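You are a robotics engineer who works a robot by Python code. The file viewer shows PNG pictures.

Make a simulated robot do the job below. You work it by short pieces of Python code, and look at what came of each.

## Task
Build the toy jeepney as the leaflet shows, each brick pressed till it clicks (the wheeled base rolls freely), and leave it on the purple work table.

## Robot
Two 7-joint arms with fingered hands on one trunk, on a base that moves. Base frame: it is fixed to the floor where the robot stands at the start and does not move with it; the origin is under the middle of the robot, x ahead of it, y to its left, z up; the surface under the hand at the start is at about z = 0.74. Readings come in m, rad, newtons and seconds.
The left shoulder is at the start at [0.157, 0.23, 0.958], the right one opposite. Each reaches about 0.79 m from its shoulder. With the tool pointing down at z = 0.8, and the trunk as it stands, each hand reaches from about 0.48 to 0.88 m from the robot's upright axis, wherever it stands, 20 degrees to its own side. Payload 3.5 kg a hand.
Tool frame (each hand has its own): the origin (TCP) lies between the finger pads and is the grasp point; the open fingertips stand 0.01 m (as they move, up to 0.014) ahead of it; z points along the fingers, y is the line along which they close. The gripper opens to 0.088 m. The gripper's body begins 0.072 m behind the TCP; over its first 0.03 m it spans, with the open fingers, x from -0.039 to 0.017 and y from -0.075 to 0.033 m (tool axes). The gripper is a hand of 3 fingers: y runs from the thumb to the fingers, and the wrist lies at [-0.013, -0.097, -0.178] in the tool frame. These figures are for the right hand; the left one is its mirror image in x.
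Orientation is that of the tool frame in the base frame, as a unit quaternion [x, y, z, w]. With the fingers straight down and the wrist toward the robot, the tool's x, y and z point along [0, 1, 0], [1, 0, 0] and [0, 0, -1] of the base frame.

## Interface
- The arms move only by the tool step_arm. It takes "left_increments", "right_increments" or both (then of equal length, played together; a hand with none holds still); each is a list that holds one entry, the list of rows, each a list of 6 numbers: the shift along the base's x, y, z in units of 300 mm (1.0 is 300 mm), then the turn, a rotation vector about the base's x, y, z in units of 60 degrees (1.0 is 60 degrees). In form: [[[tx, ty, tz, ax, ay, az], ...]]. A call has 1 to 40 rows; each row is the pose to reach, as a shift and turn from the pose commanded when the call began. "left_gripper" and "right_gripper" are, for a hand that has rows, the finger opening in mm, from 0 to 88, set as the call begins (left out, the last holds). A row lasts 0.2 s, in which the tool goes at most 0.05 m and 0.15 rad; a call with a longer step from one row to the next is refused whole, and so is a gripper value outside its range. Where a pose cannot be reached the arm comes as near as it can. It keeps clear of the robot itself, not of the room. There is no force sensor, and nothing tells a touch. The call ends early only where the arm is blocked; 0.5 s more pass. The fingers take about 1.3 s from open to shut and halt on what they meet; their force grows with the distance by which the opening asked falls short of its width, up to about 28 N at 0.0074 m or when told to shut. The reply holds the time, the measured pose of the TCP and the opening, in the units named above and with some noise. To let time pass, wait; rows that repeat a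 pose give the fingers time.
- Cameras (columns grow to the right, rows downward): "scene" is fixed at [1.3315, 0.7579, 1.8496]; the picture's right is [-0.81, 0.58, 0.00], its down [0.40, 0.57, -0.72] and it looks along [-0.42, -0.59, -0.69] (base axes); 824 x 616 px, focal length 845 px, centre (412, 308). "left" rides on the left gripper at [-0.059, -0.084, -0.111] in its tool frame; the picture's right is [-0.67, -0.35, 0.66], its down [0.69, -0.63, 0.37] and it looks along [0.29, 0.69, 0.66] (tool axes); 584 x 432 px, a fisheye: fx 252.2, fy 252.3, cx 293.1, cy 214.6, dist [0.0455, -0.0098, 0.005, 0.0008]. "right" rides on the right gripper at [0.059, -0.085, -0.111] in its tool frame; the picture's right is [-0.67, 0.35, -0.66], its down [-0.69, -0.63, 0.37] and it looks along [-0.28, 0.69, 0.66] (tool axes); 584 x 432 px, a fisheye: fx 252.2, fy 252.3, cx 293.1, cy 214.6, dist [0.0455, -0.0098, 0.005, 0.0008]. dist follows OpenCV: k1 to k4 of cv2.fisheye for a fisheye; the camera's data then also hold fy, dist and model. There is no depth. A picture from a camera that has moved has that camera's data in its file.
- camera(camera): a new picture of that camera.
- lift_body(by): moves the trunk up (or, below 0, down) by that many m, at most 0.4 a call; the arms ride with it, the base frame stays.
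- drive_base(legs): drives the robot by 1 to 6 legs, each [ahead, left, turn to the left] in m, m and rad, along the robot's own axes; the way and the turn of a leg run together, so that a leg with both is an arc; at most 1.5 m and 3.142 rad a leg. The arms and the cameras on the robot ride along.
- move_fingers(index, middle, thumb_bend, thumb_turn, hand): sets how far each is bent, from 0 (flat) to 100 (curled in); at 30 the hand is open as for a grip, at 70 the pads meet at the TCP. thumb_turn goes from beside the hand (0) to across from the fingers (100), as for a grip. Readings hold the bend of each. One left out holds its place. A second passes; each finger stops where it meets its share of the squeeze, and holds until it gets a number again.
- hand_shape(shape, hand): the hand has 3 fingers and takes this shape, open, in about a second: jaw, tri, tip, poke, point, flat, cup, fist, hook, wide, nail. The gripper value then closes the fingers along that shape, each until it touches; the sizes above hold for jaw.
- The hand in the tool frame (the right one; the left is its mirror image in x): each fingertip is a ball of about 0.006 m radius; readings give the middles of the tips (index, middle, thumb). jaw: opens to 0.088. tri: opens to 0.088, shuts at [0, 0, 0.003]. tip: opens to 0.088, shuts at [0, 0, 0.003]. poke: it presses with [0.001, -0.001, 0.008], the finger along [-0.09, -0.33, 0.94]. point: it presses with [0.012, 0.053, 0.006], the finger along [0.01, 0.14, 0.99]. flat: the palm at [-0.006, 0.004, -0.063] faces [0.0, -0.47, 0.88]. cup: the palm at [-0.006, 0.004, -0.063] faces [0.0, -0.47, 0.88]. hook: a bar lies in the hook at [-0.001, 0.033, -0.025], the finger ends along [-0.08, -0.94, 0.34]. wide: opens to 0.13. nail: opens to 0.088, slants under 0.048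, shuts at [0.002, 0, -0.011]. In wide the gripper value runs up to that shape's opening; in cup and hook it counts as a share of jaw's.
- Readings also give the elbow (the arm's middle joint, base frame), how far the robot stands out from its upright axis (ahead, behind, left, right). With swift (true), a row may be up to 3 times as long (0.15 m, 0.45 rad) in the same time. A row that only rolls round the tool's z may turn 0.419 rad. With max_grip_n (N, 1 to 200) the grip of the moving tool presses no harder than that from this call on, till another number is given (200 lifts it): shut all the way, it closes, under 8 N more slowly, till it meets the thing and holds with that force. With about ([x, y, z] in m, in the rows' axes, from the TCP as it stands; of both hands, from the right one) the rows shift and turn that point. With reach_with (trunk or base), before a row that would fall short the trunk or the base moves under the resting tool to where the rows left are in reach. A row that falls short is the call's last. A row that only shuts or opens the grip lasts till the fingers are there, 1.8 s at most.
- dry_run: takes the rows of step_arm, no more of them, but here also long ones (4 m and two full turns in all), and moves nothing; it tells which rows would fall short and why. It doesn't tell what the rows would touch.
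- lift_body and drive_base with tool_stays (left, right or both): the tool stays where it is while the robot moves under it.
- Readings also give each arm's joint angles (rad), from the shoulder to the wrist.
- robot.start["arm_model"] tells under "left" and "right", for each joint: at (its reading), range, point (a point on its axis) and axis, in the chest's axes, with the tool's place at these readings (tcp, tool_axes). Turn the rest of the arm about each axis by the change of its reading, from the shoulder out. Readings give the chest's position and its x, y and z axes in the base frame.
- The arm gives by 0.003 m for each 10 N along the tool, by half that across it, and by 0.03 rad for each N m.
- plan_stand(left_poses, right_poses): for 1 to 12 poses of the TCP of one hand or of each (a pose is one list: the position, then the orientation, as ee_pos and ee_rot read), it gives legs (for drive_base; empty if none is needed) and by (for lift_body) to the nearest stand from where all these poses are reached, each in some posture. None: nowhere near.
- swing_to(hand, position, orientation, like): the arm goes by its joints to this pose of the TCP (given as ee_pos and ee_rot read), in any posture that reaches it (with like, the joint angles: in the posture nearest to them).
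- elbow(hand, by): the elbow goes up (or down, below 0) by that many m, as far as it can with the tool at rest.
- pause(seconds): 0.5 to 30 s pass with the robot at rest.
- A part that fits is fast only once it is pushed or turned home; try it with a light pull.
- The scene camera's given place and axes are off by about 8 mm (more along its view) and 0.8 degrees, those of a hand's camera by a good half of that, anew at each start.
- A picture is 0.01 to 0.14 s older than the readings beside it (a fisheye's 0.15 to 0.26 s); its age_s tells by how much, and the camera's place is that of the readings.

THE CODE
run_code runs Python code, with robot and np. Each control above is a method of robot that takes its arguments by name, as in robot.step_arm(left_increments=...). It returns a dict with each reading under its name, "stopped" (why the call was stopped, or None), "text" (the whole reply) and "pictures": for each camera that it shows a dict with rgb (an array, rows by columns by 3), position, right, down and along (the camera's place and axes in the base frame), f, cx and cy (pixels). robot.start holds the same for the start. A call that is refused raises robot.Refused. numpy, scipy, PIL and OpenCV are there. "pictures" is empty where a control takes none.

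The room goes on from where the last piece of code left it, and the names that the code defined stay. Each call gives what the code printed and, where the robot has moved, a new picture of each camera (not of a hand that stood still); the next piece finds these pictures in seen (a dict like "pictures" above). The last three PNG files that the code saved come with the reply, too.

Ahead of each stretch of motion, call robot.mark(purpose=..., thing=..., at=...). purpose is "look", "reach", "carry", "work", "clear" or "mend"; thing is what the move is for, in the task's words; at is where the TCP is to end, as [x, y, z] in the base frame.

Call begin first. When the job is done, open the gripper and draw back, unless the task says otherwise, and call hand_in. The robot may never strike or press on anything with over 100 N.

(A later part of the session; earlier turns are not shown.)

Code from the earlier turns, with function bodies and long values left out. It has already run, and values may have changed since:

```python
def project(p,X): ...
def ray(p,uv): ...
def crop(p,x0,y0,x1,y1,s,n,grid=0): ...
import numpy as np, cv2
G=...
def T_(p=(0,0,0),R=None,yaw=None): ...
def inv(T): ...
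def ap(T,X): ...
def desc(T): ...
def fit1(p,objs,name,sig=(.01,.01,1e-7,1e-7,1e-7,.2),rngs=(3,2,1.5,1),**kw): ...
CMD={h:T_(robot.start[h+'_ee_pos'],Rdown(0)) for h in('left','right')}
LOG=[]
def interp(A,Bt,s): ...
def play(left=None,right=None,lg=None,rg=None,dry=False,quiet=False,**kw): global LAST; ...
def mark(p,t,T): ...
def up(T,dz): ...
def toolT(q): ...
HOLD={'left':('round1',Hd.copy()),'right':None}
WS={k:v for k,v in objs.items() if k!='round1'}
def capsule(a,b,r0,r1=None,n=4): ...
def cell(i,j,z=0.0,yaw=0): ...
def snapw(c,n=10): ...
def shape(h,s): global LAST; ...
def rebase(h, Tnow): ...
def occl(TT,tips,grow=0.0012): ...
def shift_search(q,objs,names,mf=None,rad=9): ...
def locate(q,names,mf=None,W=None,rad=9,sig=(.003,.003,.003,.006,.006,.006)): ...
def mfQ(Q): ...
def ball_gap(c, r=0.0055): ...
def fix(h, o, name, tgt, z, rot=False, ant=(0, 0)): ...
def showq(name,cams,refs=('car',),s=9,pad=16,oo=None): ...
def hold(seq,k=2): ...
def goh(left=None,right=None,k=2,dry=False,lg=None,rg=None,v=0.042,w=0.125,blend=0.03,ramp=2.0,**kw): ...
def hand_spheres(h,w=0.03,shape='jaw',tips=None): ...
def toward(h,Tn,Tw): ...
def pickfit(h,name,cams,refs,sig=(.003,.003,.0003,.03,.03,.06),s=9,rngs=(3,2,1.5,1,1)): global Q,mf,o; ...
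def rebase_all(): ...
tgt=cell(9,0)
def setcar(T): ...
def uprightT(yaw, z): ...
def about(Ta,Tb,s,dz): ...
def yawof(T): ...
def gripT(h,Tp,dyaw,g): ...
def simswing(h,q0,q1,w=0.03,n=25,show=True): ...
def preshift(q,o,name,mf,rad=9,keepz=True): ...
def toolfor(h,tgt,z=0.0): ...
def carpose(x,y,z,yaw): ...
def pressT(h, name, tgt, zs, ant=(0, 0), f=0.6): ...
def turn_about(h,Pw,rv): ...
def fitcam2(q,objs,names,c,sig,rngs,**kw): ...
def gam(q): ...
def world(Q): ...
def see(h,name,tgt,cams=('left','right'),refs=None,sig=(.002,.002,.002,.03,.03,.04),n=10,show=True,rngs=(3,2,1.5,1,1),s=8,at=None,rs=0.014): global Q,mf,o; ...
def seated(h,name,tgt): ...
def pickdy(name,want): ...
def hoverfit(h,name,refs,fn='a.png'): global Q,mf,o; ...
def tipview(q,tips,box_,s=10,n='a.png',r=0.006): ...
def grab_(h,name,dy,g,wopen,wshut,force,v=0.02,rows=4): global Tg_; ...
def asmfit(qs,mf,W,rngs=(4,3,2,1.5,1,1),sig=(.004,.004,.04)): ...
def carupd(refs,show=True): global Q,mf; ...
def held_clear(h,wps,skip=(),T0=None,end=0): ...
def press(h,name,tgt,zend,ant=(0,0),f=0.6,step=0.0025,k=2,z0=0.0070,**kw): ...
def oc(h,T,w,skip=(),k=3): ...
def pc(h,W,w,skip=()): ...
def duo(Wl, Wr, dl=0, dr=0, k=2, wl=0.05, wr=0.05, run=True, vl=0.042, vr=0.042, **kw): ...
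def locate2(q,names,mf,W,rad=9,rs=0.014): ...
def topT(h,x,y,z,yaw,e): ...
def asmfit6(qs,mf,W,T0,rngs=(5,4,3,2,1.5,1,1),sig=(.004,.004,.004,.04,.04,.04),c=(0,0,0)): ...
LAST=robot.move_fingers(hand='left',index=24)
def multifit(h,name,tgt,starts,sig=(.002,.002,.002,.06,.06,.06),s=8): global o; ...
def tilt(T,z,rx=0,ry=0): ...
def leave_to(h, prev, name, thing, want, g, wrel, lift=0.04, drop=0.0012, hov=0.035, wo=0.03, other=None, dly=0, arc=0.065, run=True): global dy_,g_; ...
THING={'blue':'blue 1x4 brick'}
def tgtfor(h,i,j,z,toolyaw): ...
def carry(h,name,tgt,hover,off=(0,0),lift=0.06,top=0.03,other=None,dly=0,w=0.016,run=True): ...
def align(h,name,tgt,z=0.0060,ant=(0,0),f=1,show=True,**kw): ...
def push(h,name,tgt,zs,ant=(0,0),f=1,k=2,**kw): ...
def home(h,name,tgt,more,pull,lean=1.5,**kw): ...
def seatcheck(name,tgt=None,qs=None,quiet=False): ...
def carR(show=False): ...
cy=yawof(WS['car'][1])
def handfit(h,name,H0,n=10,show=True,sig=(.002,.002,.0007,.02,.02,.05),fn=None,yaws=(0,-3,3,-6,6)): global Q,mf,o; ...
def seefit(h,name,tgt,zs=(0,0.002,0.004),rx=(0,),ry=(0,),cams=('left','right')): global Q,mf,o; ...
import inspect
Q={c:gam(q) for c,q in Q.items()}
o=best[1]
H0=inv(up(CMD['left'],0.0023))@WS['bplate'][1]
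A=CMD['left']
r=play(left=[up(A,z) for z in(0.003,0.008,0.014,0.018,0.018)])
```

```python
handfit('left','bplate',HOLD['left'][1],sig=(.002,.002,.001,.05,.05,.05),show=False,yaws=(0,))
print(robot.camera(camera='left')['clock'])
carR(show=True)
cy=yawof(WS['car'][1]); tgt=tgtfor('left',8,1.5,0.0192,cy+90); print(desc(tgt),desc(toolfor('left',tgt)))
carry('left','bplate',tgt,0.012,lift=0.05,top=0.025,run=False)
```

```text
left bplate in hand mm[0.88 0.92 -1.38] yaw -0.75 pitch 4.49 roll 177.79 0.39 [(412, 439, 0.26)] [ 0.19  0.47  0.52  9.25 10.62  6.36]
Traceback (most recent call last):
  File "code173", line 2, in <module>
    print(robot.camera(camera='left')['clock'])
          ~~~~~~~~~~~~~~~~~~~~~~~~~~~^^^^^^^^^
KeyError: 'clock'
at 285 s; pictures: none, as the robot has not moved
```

```python
carR(show=True)
cy=yawof(WS['car'][1]); tgt=tgtfor('left',8,1.5,0.0192,cy+90); print(desc(tgt),desc(toolfor('left',tgt)))
carry('left','bplate',tgt,0.012,lift=0.05,top=0.025,run=False)
```

```text
right (1112, 0.33, 0.2) seen-cmd [ 3.08  1.27 -0.19]
car moved mm[-0.14 -0.68 0.00] yaw 0.55 pitch 0.00 roll 0.00 [0.08 0.06 1.09]
mm[793.96 166.10 769.66] yaw 72.75 pitch 0.00 roll 0.00
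mm[810.56 219.58 788.86] yaw -107.25 pitch 0.00 roll 0.00 mm[811.79 220.21 787.58] yaw -107.83 pitch 4.51 roll -177.85
held [('grey', 7.4), ('round2', 7.4), ('slope2', 7.4), ('blue', 7.4)] hand [('grey', -3), ('slope1', -2), ('slope2', -1), ('round2', 8)]
hand gap 14
every row is in reach
NOT RUN
at 285 s; pictures: scene, c.png
```

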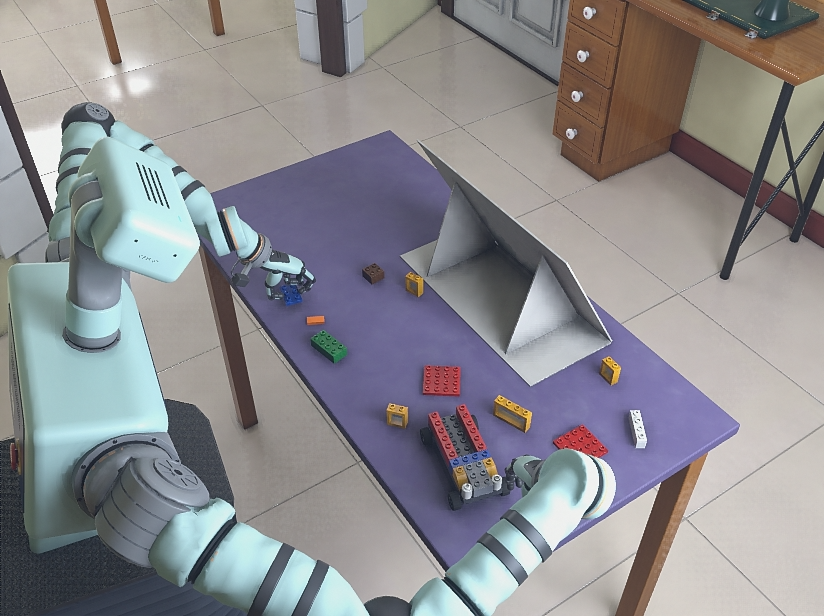

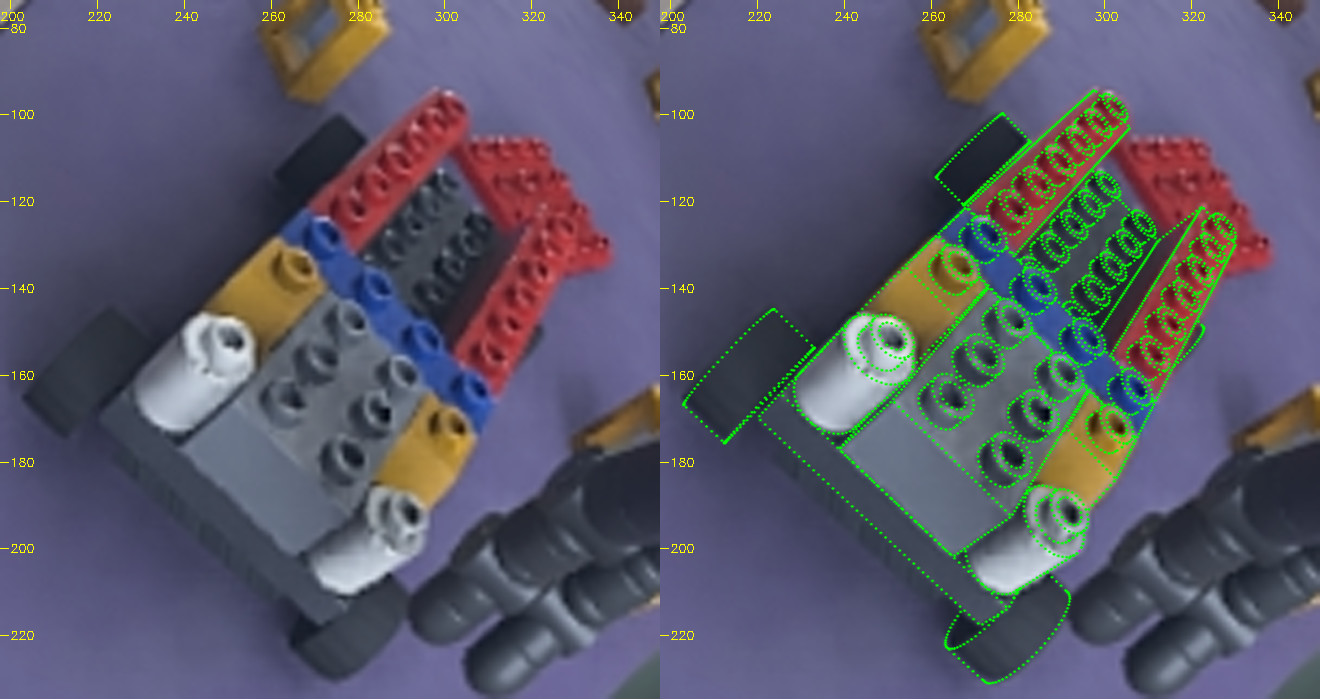

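```python
Tl=toolfor('left',tgt,0.0)
a,ra=hand_spheres('left',0.03,'tip',np.array(LAST['left_fingertips'])); b,rb=hand_spheres('right',0.06,'jaw',np.array(LAST['right_fingertips']))
for z in(0.04,0.012,0,-0.005):
    D=np.linalg.norm(ap(up(Tl,z),a)[:,None]-ap(CMD['right'],b)[None],axis=2)-ra[:,None]-rb[None]; i,j=np.unravel_index(D.argmin(),D.shape); print(z,round(D.min()*1000),a[i].round(3),ra[i],b[j].round(3),rb[j])
```

```text
0.04 18 [-0.005  0.034 -0.031] 0.0086 [ 0.008  0.045 -0.036] 0.009
0.012 15 [-0.008  0.03  -0.051] 0.009 [ 0.008  0.045 -0.036] 0.009
0 15 [-0.01   0.025 -0.066] 0.009 [ 0.008  0.045 -0.036] 0.009
-0.005 15 [-0.01   0.025 -0.066] 0.009 [ 0.008  0.045 -0.036] 0.009
at 285 s; pictures: none, as the robot has not moved
```

```python
src=inspect.getsource(carry).replace('d<0.015','d<0.012'); exec(src); carry_src=src
r=carry('left','bplate',tgt,0.012,lift=0.045,top=0.022)
if r: print(r['left_grip_width'],r['left_fingertips']); see('left','bplate',tgt,sig=(.002,.002,.002,.06,.06,.04))
```

```text
held [('grey', 7.4), ('round2', 7.4), ('slope2', 7.4), ('blue', 7.4)] hand [('grey', -3), ('slope1', -2), ('slope2', -1), ('round2', 7)]
hand gap 14
every row is in reach
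t=290.2 stopped: None
  left [0.8101, 0.2229, 0.799] err mm [-1.7  2.7 -0.6] rot mrad [ 6. -1. -4.] w 0.0129 tips [[-1.3, 11.6, -9.9], [7.6, -3.3, -47.7], [-2.1, -14.0, -11.5]]
[1.695, 0.002, -1.107, 1.077, 1.178, -1.682, 1.838]
0.0129 [[-0.0013, 0.0116, -0.0099], [0.0076, -0.0033, -0.0477], [-0.0021, -0.014, -0.0115]]
left (2540, 0.28, 0.41) seen-cmd [-1.47  1.88 -2.21] [ 4.8  2.4 -1.7]
right (990, 0.35, 0.28) seen-cmd [ 3.2   1.63 -1.57] [ 0.3  1.2 -3.6]
prior mm[-1.36 -1.96 9.79] yaw -0.10 pitch 0.22 roll -0.21
fit   mm[-1.82 -0.67 10.28] yaw 0.46 pitch -1.22 roll 2.43 [(268, 427, 0.42), (345, 411, 0.46)] [0.13 0.16 0.17 9.95 7.39 6.35]
in hand mm[0.36 -0.37 -1.79] yaw -1.36 pitch 5.90 roll -179.62
at 290 s; pictures: scene, left, a.png, b.png
```

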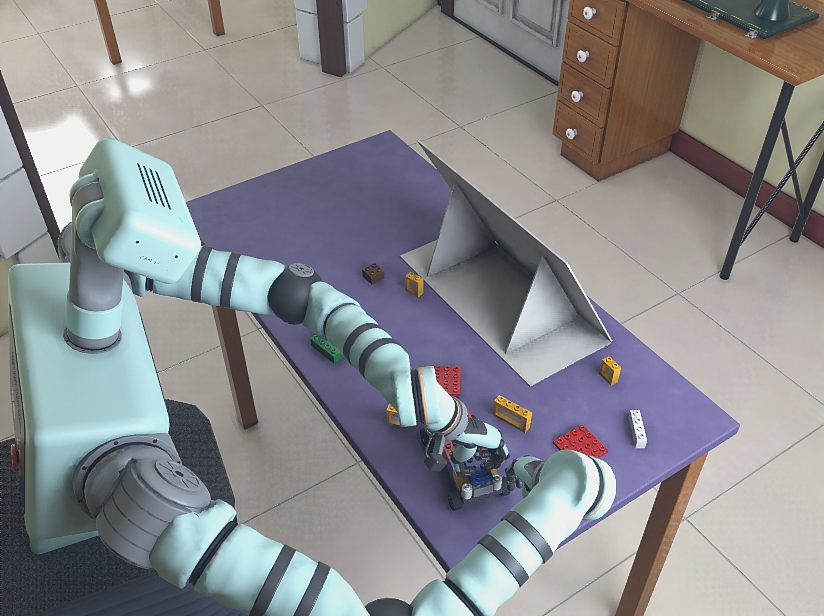

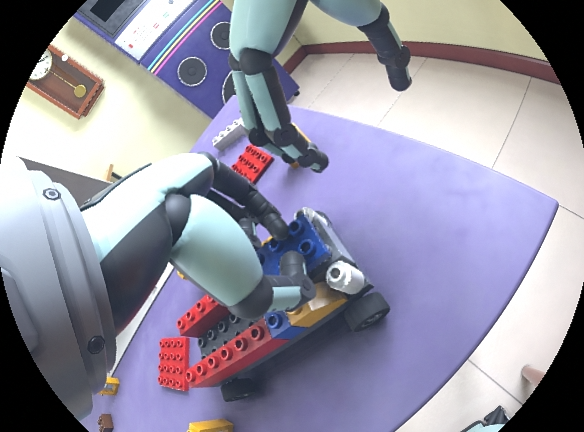

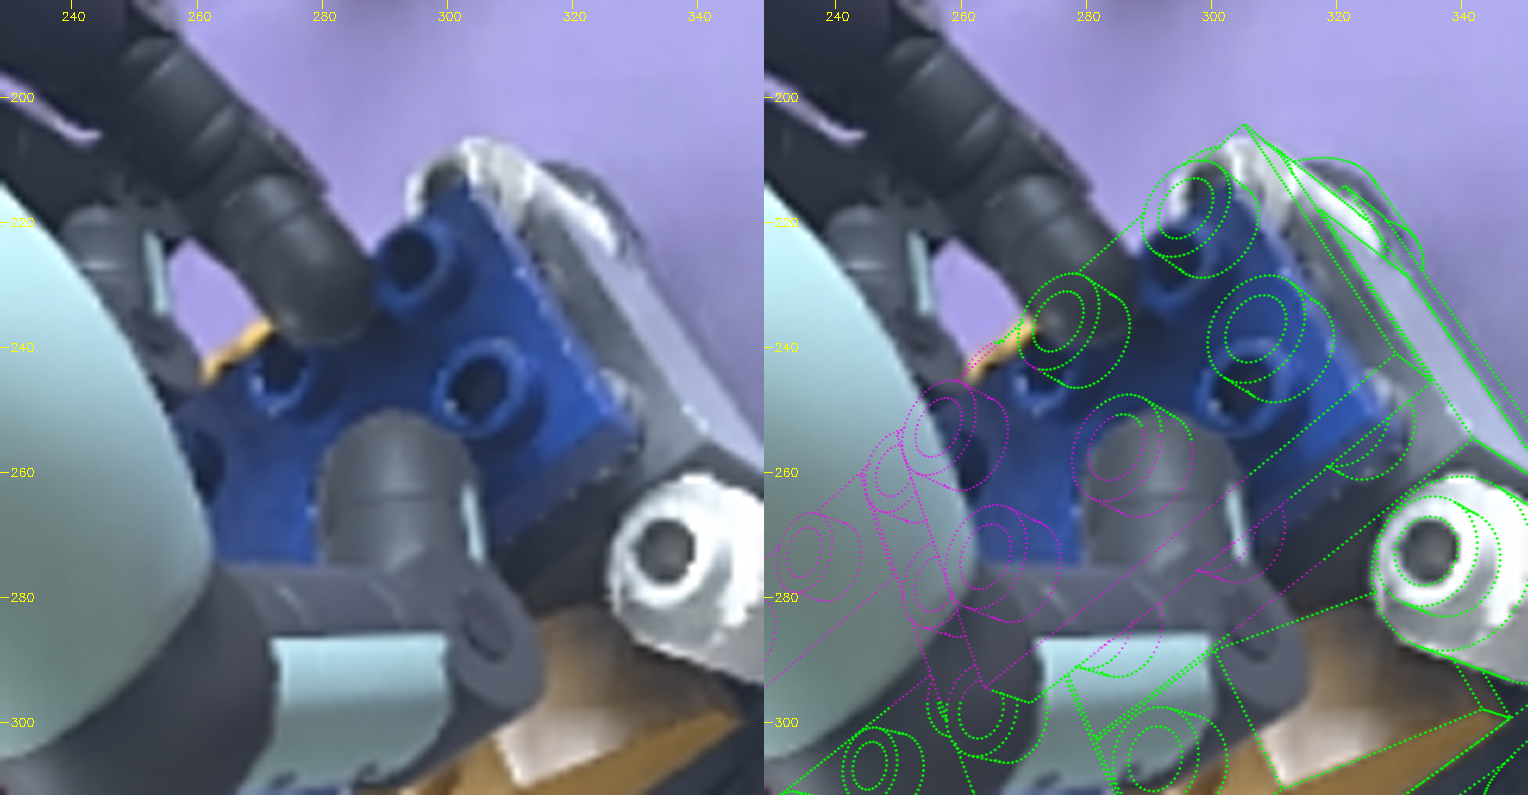

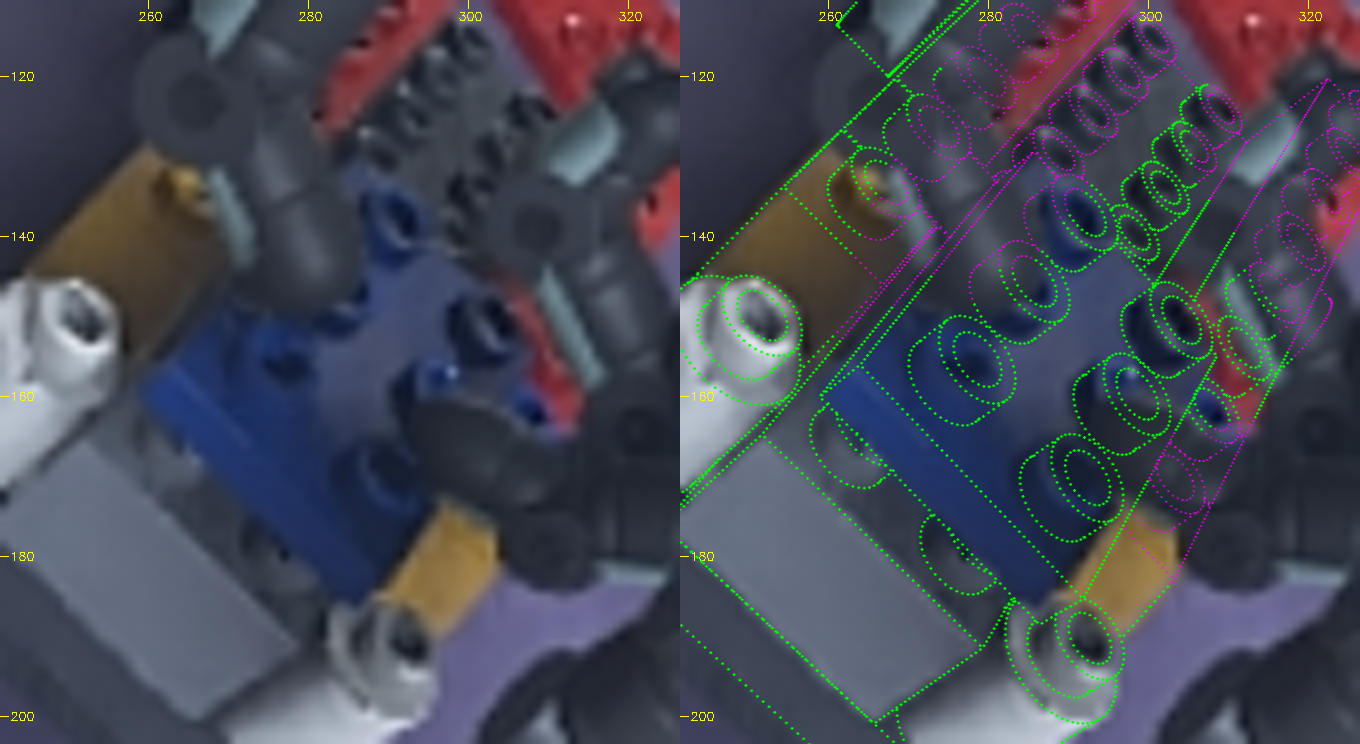

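```python
cs=[tgt@T_([x,y,0])@tilt(np.eye(4),z,0,b) for z in(0.004,0.006) for x in(-0.002,0.001) for y in(-0.002,0.001) for b in(-4,0,4)]
multifit('left','bplate',tgt,cs)
tp=ap(toolT(Q['left']),np.array(LAST['left_fingertips'])); print('tips in plate frame',(ap(inv(o['bplate'][1]),tp)*1000).round(1))
```

```text
fit   mm[1.83 0.16 5.51] yaw 1.20 pitch 3.09 roll 1.12 0.37 [(301, 378, 0.44), (296, 361, 0.47)]
in hand mm[4.39 -1.10 2.69] yaw -1.94 pitch 1.57 roll 179.02
tips in plate frame [[ -5.8 -12.7  12.5]
 [  4.7   1.2  50.3]
 [ -5.7  12.9  14.6]]
at 290 s; pictures: a.png, b.png
```

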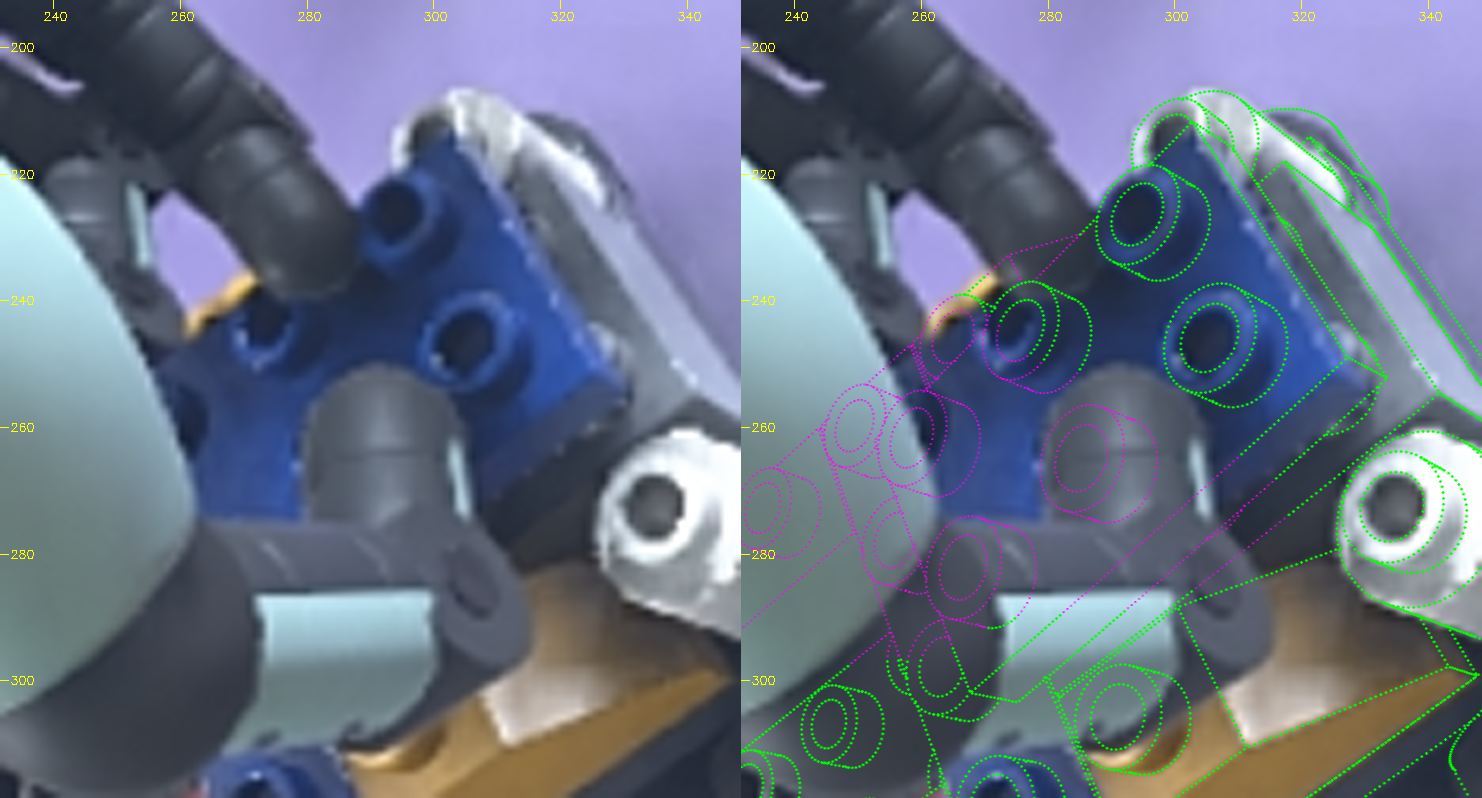

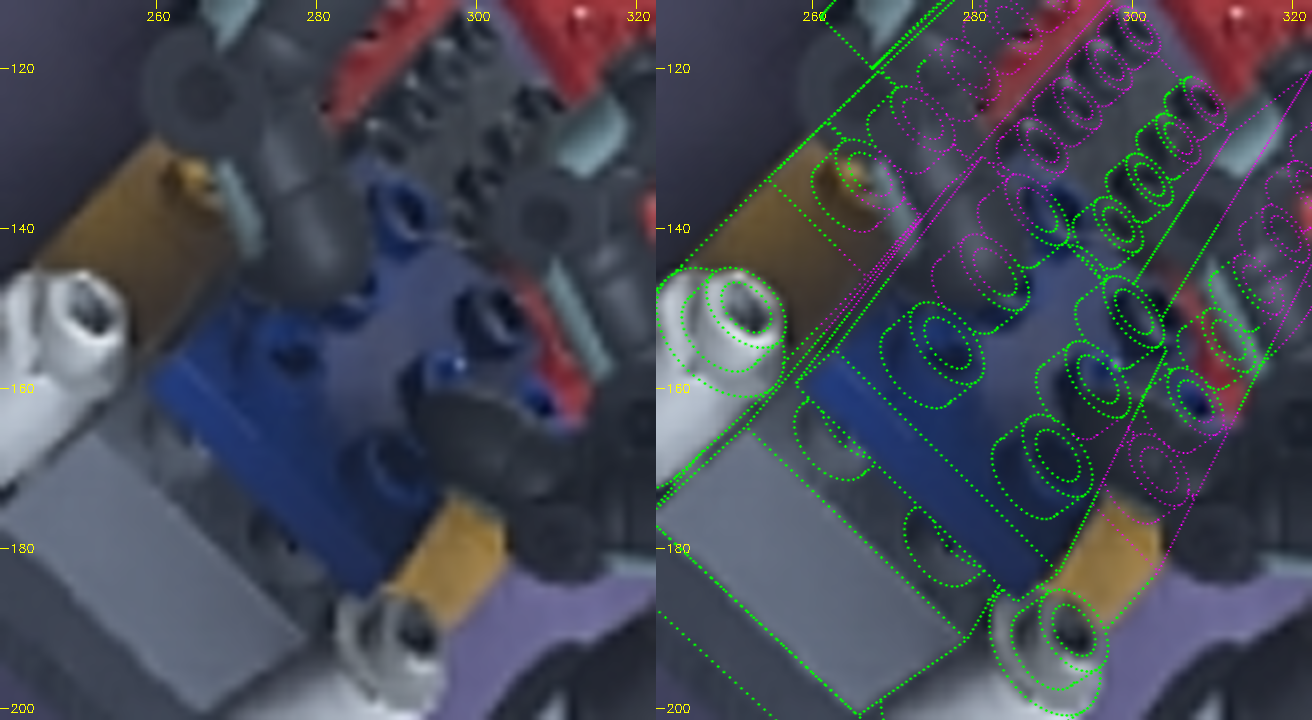

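```python
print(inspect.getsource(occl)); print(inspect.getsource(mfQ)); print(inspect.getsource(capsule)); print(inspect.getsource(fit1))
crop(Q['left'],200,140,360,340,5,'a.png'); crop(Q['right'],230,70,390,220,6,'b.png')
```

```text
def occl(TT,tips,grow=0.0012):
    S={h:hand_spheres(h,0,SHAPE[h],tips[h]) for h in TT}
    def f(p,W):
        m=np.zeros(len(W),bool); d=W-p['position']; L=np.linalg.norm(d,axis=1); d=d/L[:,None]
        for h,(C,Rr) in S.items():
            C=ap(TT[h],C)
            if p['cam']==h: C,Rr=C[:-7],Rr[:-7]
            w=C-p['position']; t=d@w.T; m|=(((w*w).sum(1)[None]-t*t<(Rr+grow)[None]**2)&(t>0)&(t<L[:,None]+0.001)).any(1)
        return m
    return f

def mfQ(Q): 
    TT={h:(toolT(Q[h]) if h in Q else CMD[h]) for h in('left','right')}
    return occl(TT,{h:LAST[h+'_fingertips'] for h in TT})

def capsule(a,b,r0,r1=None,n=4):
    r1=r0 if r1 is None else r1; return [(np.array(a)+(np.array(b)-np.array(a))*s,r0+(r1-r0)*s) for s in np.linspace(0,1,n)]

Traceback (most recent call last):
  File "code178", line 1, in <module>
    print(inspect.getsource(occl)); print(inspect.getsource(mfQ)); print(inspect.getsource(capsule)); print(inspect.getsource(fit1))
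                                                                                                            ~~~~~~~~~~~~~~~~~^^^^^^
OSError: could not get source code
at 290 s; pictures: none, as the robot has not moved
```

```python
crop(Q['left'],200,140,360,340,5,'a.png'); crop(Q['right'],230,70,390,220,6,'b.png')
tp=ap(toolT(Q['left']),np.array(LAST['left_fingertips'])); print(project(Q['left'],tp),project(Q['right'],tp))
```

```text
[[277.62168912 231.99197671]
 [219.70648968 239.47832436]
 [291.36364174 263.32500759]] [[299.11674136 165.22946112]
 [324.0967328  122.35726531]
 [279.64420806 141.89408239]]
at 290 s; pictures: a.png, b.png
```

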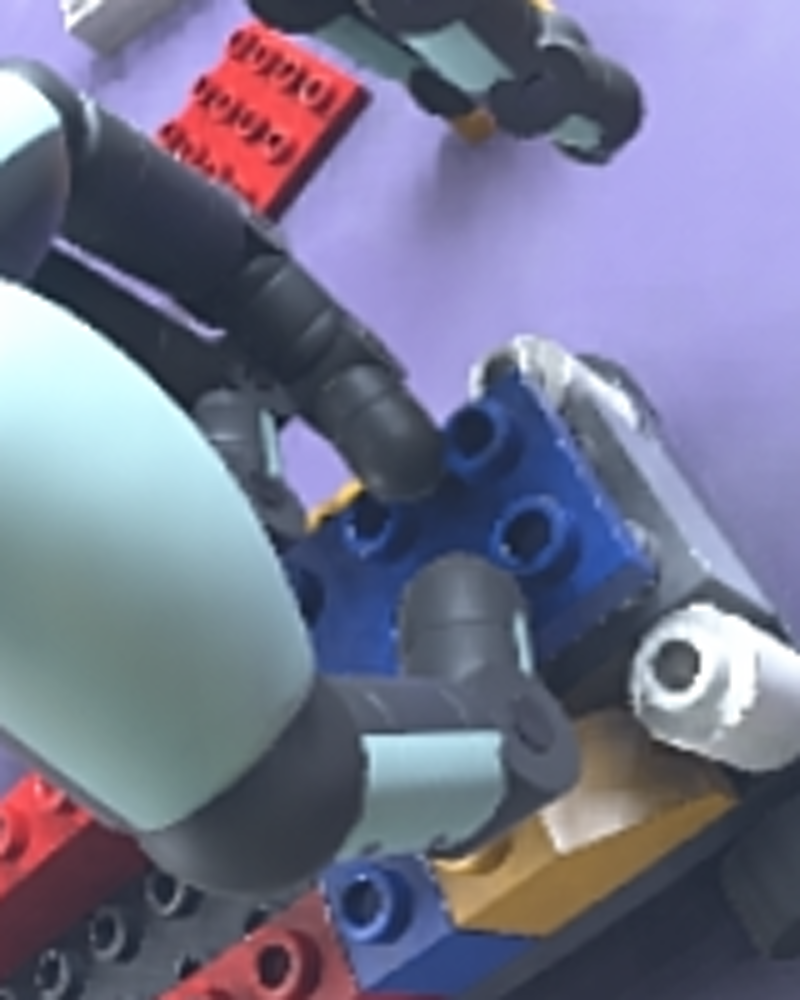

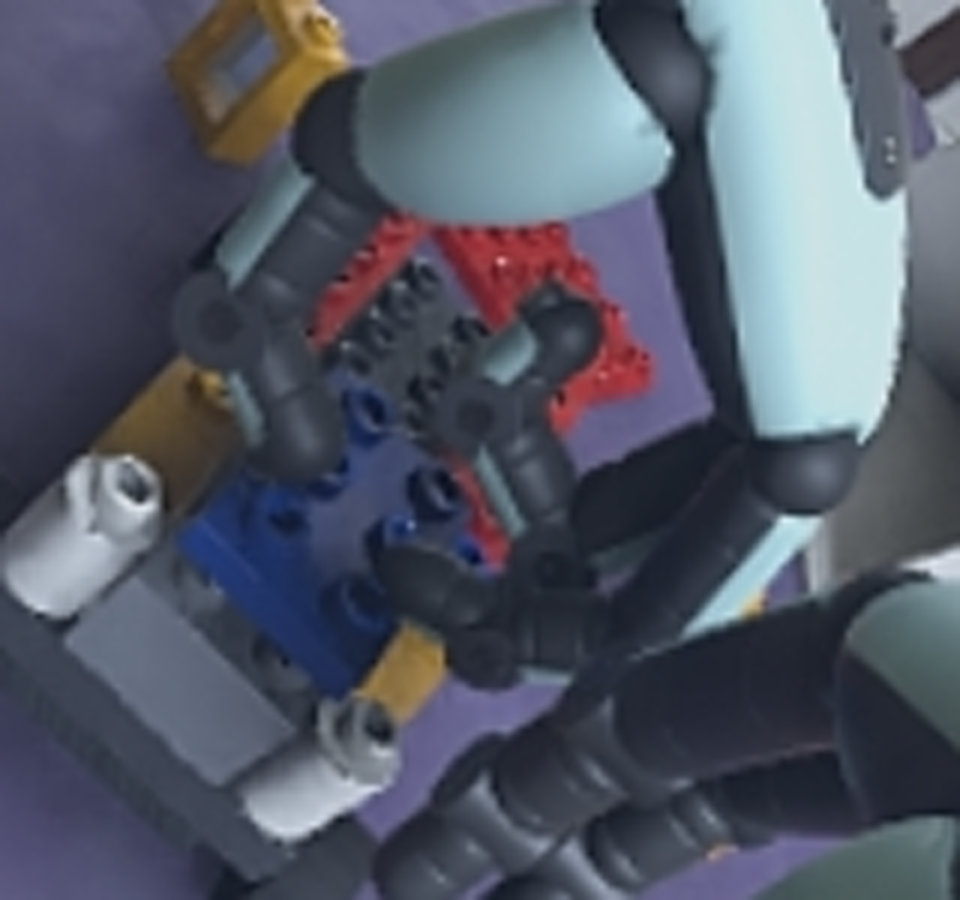

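```python
def tri2(ul,ur):
    A=np.zeros((3,3)); b=np.zeros(3)
    for q,u in((Q['left'],ul),(Q['right'],ur)):
        d=np.ravel(ray(q,np.array(u,float))); d=d/np.linalg.norm(d); P=np.eye(3)-np.outer(d,d); A+=P; b+=P@q['position']
    return np.linalg.solve(A,b)
Ti=inv(toolT(Q['left']))
for n,ul,ur in[('ttip',(292.4,262),(280,142.5)),('tIP',(302,287),(267.5,122.5)),('tMP',(252,294),(288.3,93.3)),('itip',(278.4,230),(299,166.7)),('iDIP',(269,213),(312.5,177.5)),('iPIP',(250,192),(333,178)),('mDIP',(253,238),(310,138.3)),('mPIP',(246,216),(322.5,163.3))]:
    X=tri2(ul,ur); print(n,(ap(Ti,[X])[0]*1000).round(1),(project(Q['left'],X)-ul).round(1),(project(Q['right'],X)-ur).round(1))
for n,ul,ur in[('front-near stud',(305,246.3),(276.9,156)),('front-far stud',(294.3,226.3),(289.7,170)),('front-near top corner',(327.5,253),(262,156)),('front-far top corner',(302.5,214.5),(289,181))]:
    X=tri2(ul,ur); print(n,(ap(inv(tgt),[X])[0]*1000).round(1),(project(Q['left'],X)-ul).round(1),(project(Q['right'],X)-ur).round(1))
```

```text
ttip [ -2.9 -13.7 -11.6] [-0.4 -0.2] [-0.3  0. ]
tIP [ -5.  -32.4 -16.7] [-0.3 -0.2] [-0.2 -0. ]
tMP [  0.2 -38.2 -44. ] [0.5 0.3] [ 0.3 -0. ]
itip [-2.3 12.4 -9.6] [0.3 0.1] [ 0.2 -0. ]
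iDIP [ -2.5  26.7 -12.4] [-0. -0.] [-0.  0.]
iPIP [ -4.8  35.7 -27.6] [-0.3 -0.2] [-0.3  0.1]
mDIP [  0.8  -1.1 -32. ] [-0.9 -0.4] [-0.6  0.1]
mPIP [  4.7  23.5 -25.3] [1.1 0.5] [ 0.8 -0.2]
front-near stud [-12.8   6.5  15.7] [0.1 0.1] [ 0.1 -0. ]
front-far stud [-13.2  -9.2  15.6] [0.6 0.3] [ 0.5 -0. ]
front-near top corner [-20.   15.3  10.5] [-0.3 -0.2] [-0.2 -0. ]
front-far top corner [-20.4 -14.4  12.7] [0.6 0.3] [ 0.5 -0. ]
at 290 s; pictures: none, as the robot has not moved
```

```python
prev=None
for t,C,r in LOG:
    if prev is not None:
        for h in('left','right'):
            d=(C[h][:3,3]-prev[h][:3,3])*1000
            if d[2]<-15 and np.hypot(d[0],d[1])<12 and C[h][2,3]<0.765:
                print(round(t,1),h,r[h+'_shape'],'dz',round(d[2]),'cmd z',round(C[h][2,3]*1000,1),'err',((np.array(r[h+'_ee_pos'])-C[h][:3,3])*1000).round(1),r[h+'_grip_width'])
    prev=C
print(G)
```

```text
4.4 left jaw dz -31 cmd z 755.6 err [-0.1 -0.7  1.9] 0.0397
25.2 left tip dz -28 cmd z 749.3 err [ 0.5 -1.3  0.7] 0.0315
38.9 left jaw dz -36 cmd z 754.5 err [-0.1 -0.1 -0.1] 0.0341
81.0 right tip dz -28 cmd z 753.3 err [-1.2  3.3  2. ] 0.0311
98.9 right tri dz -24 cmd z 755.0 err [-3.4  3.  -0.6] 0.0301
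150.8 left jaw dz -27 cmd z 756.8 err [-2.6  1.6  0. ] 0.0316
167.0 left tri dz -34 cmd z 755.4 err [0.3 1.7 0.3] 0.0803
183.6 right tri dz -35 cmd z 755.6 err [0.5 0.9 0.1] 0.0623
233.3 left tri dz -33 cmd z 757.6 err [-1.1  0.5 -0.4] 0.026
254.4 left tri dz -35 cmd z 756.2 err [-1.8  1.5  1.2] 0.031
276.1 left tip dz -33 cmd z 747.3 err [-0.1  1.3  3.2] 0.0444
282.5 left nail dz -20 cmd z 733.5 err [-2.7  2.5  2.3] 0.0418
{'P': 0.016, 'H': 0.0192, 'PL': 0.0064, 'SR': 0.0048, 'SH': 0.0046, 'HR': 0.003, 'CL': 0.0002, 'RR': 0.0078, 'DECK': np.float64(0.03121429230900996), 'DT': 0.0096, 'WR': 0.014, 'WX': 0.066, 'WY0': 0.0335, 'WY1': 0.0455, 'LIP': 0.0064}
at 290 s; pictures: none, as the robot has not moved
```

```python
P0=tgt@T_([0.003,-0.0013,0.0046]); WS['bplate']=('p23',P0); HOLD['left']=None
Tg=gripT('left',P0,pickdy('bplate',cy+90),(-0.0005,0,0.0061)); B=up(Tg,0.016)
print(desc(CMD['left']),desc(B))
a,ra=hand_spheres('left',0.088,'tip'); b,rb=hand_spheres('right',0.06,'jaw',np.array(LAST['right_fingertips']))
D=np.linalg.norm(ap(B,a)[:,None]-ap(CMD['right'],b)[None],axis=2)-ra[:,None]-rb[None]; print('gap open',D.min())
mark('mend',THING['bplate'],Tg)
A=CMD['left']
if D.min()>0.008:
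    r=play(left=[A,up(A,0.002),up(A,0.006),interp(up(A,0.008),B,.6),B,B],lg=44,max_grip_n=20)
    shape('left','tip'); print(LAST['left_fingertips'])
    see(None,'bplate',tgt,at=P0,sig=(.002,.002,.001,.03,.03,.04))
```

```text
mm[811.79 220.21 799.58] yaw -107.83 pitch 4.51 roll -177.85 mm[809.94 217.57 815.56] yaw -107.25 pitch 0.00 roll -180.00
gap open 0.01814373302920872
t=292.5 stopped: None
  left [0.8078, 0.2191, 0.8164] err mm [-2.1  1.5  0.8] rot mrad [-3.  0.  0.] w 0.0422 tips [[-0.8, 26.8, -9.9], [6.4, -3.0, -38.6], [0.6, -29.5, -10.8]]
[[-0.0001, 0.0477, 0.0019], [0.0064, -0.003, -0.0386], [-0.0017, -0.0492, 0.0016]]
left (1920, 0.29, 0.42) seen-cmd [-1.86  1.36 -1.43] [-4.5  4.   1. ]
right (1966, 0.36, 0.27) seen-cmd [ 2.98  1.5  -1.6 ] [-1.5  4.5 -0.6]
prior mm[3.00 -1.30 4.60] yaw 0.00 pitch 0.00 roll 0.00
fit   mm[3.21 -2.03 4.04] yaw -0.30 pitch -0.19 roll -2.35 [(405, 573, 0.56), (370, 498, 0.5)] [0.16 0.15 0.18 9.57 7.5  5.74]
at 294 s; pictures: scene, left, a.png, b.png
```

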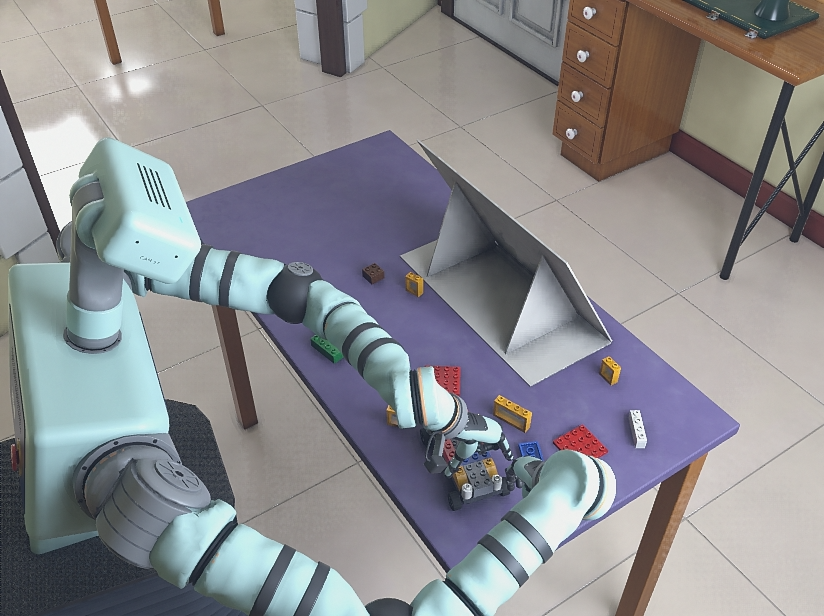

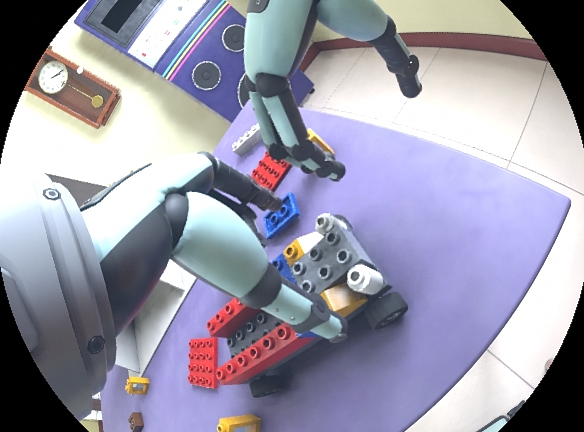

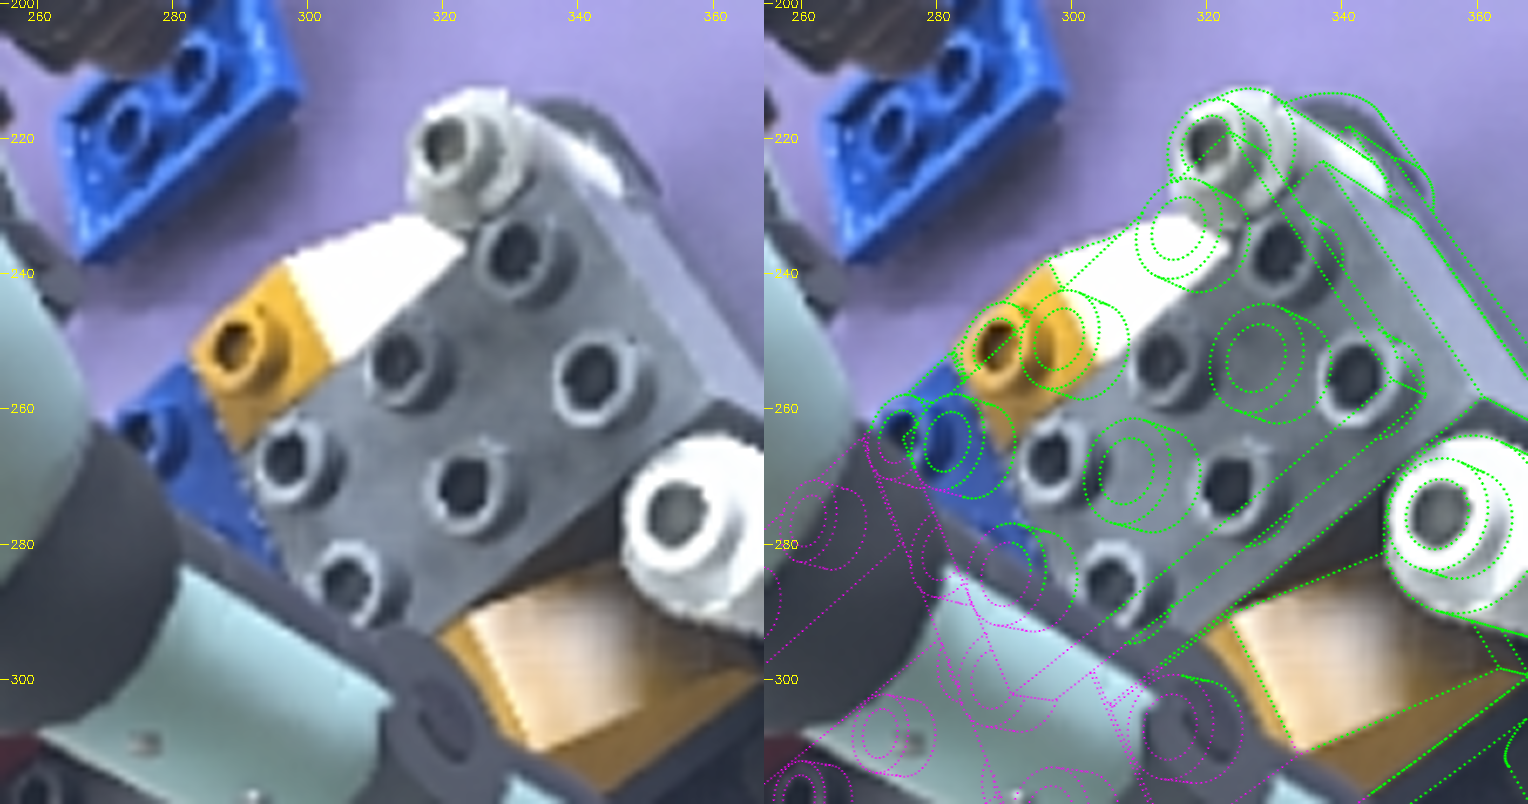

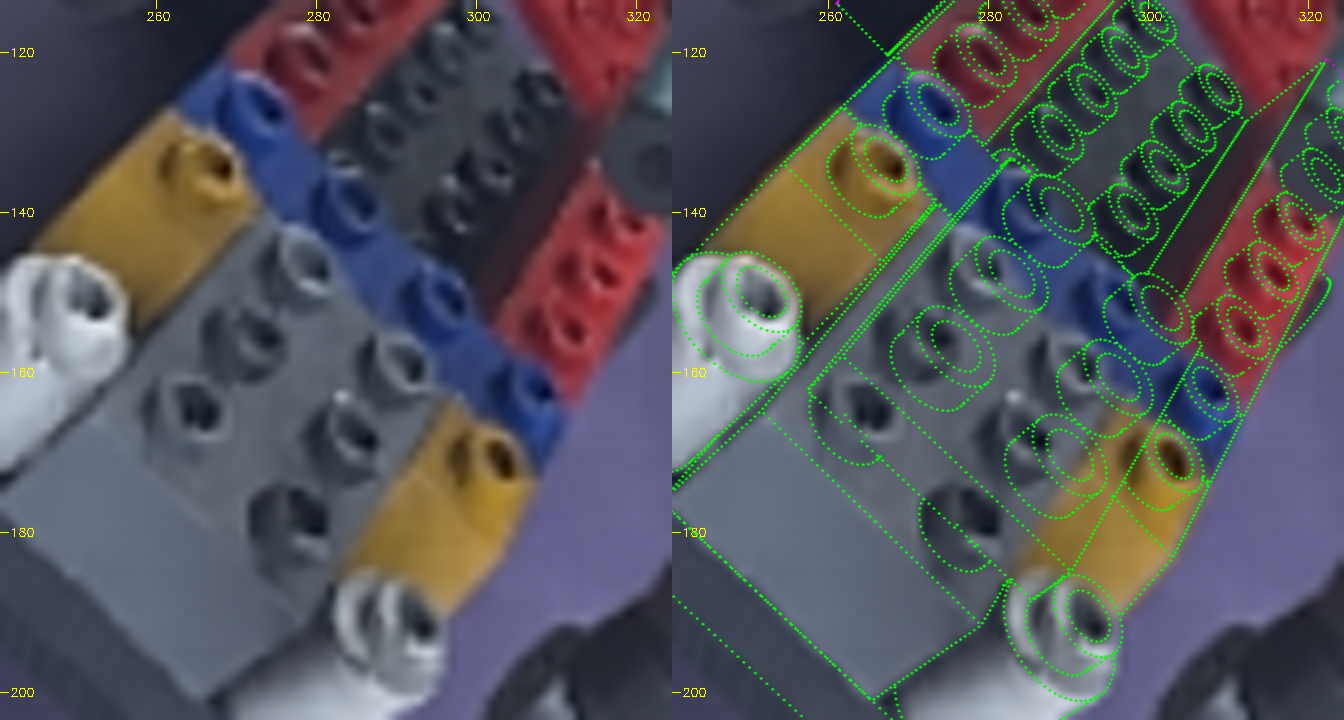

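```python
QS=gam(snapw('scene',10))
crop(QS,470,395,610,500,7,'a.png')
crop(Q['left'],235,110,365,245,7,'b.png')
tp=ap(toolT(Q['left']),np.array(LAST['left_fingertips'])); print(project(Q['right'],tp)); tr=ap(toolT(Q['right']),np.array(LAST['right_fingertips'])); print(project(Q['left'],tr))
crop(Q['right'],220,60,440,260,5,'c.png')
```

```text
[[332.89759338 190.01967299]
 [331.32942963 117.01843838]
 [253.32559663 108.29304589]]
[[338.82040094 170.1257348 ]
 [330.79720955 159.04432009]
 [415.4287817   87.59943814]]
at 294 s; pictures: a.png, b.png, c.png
```

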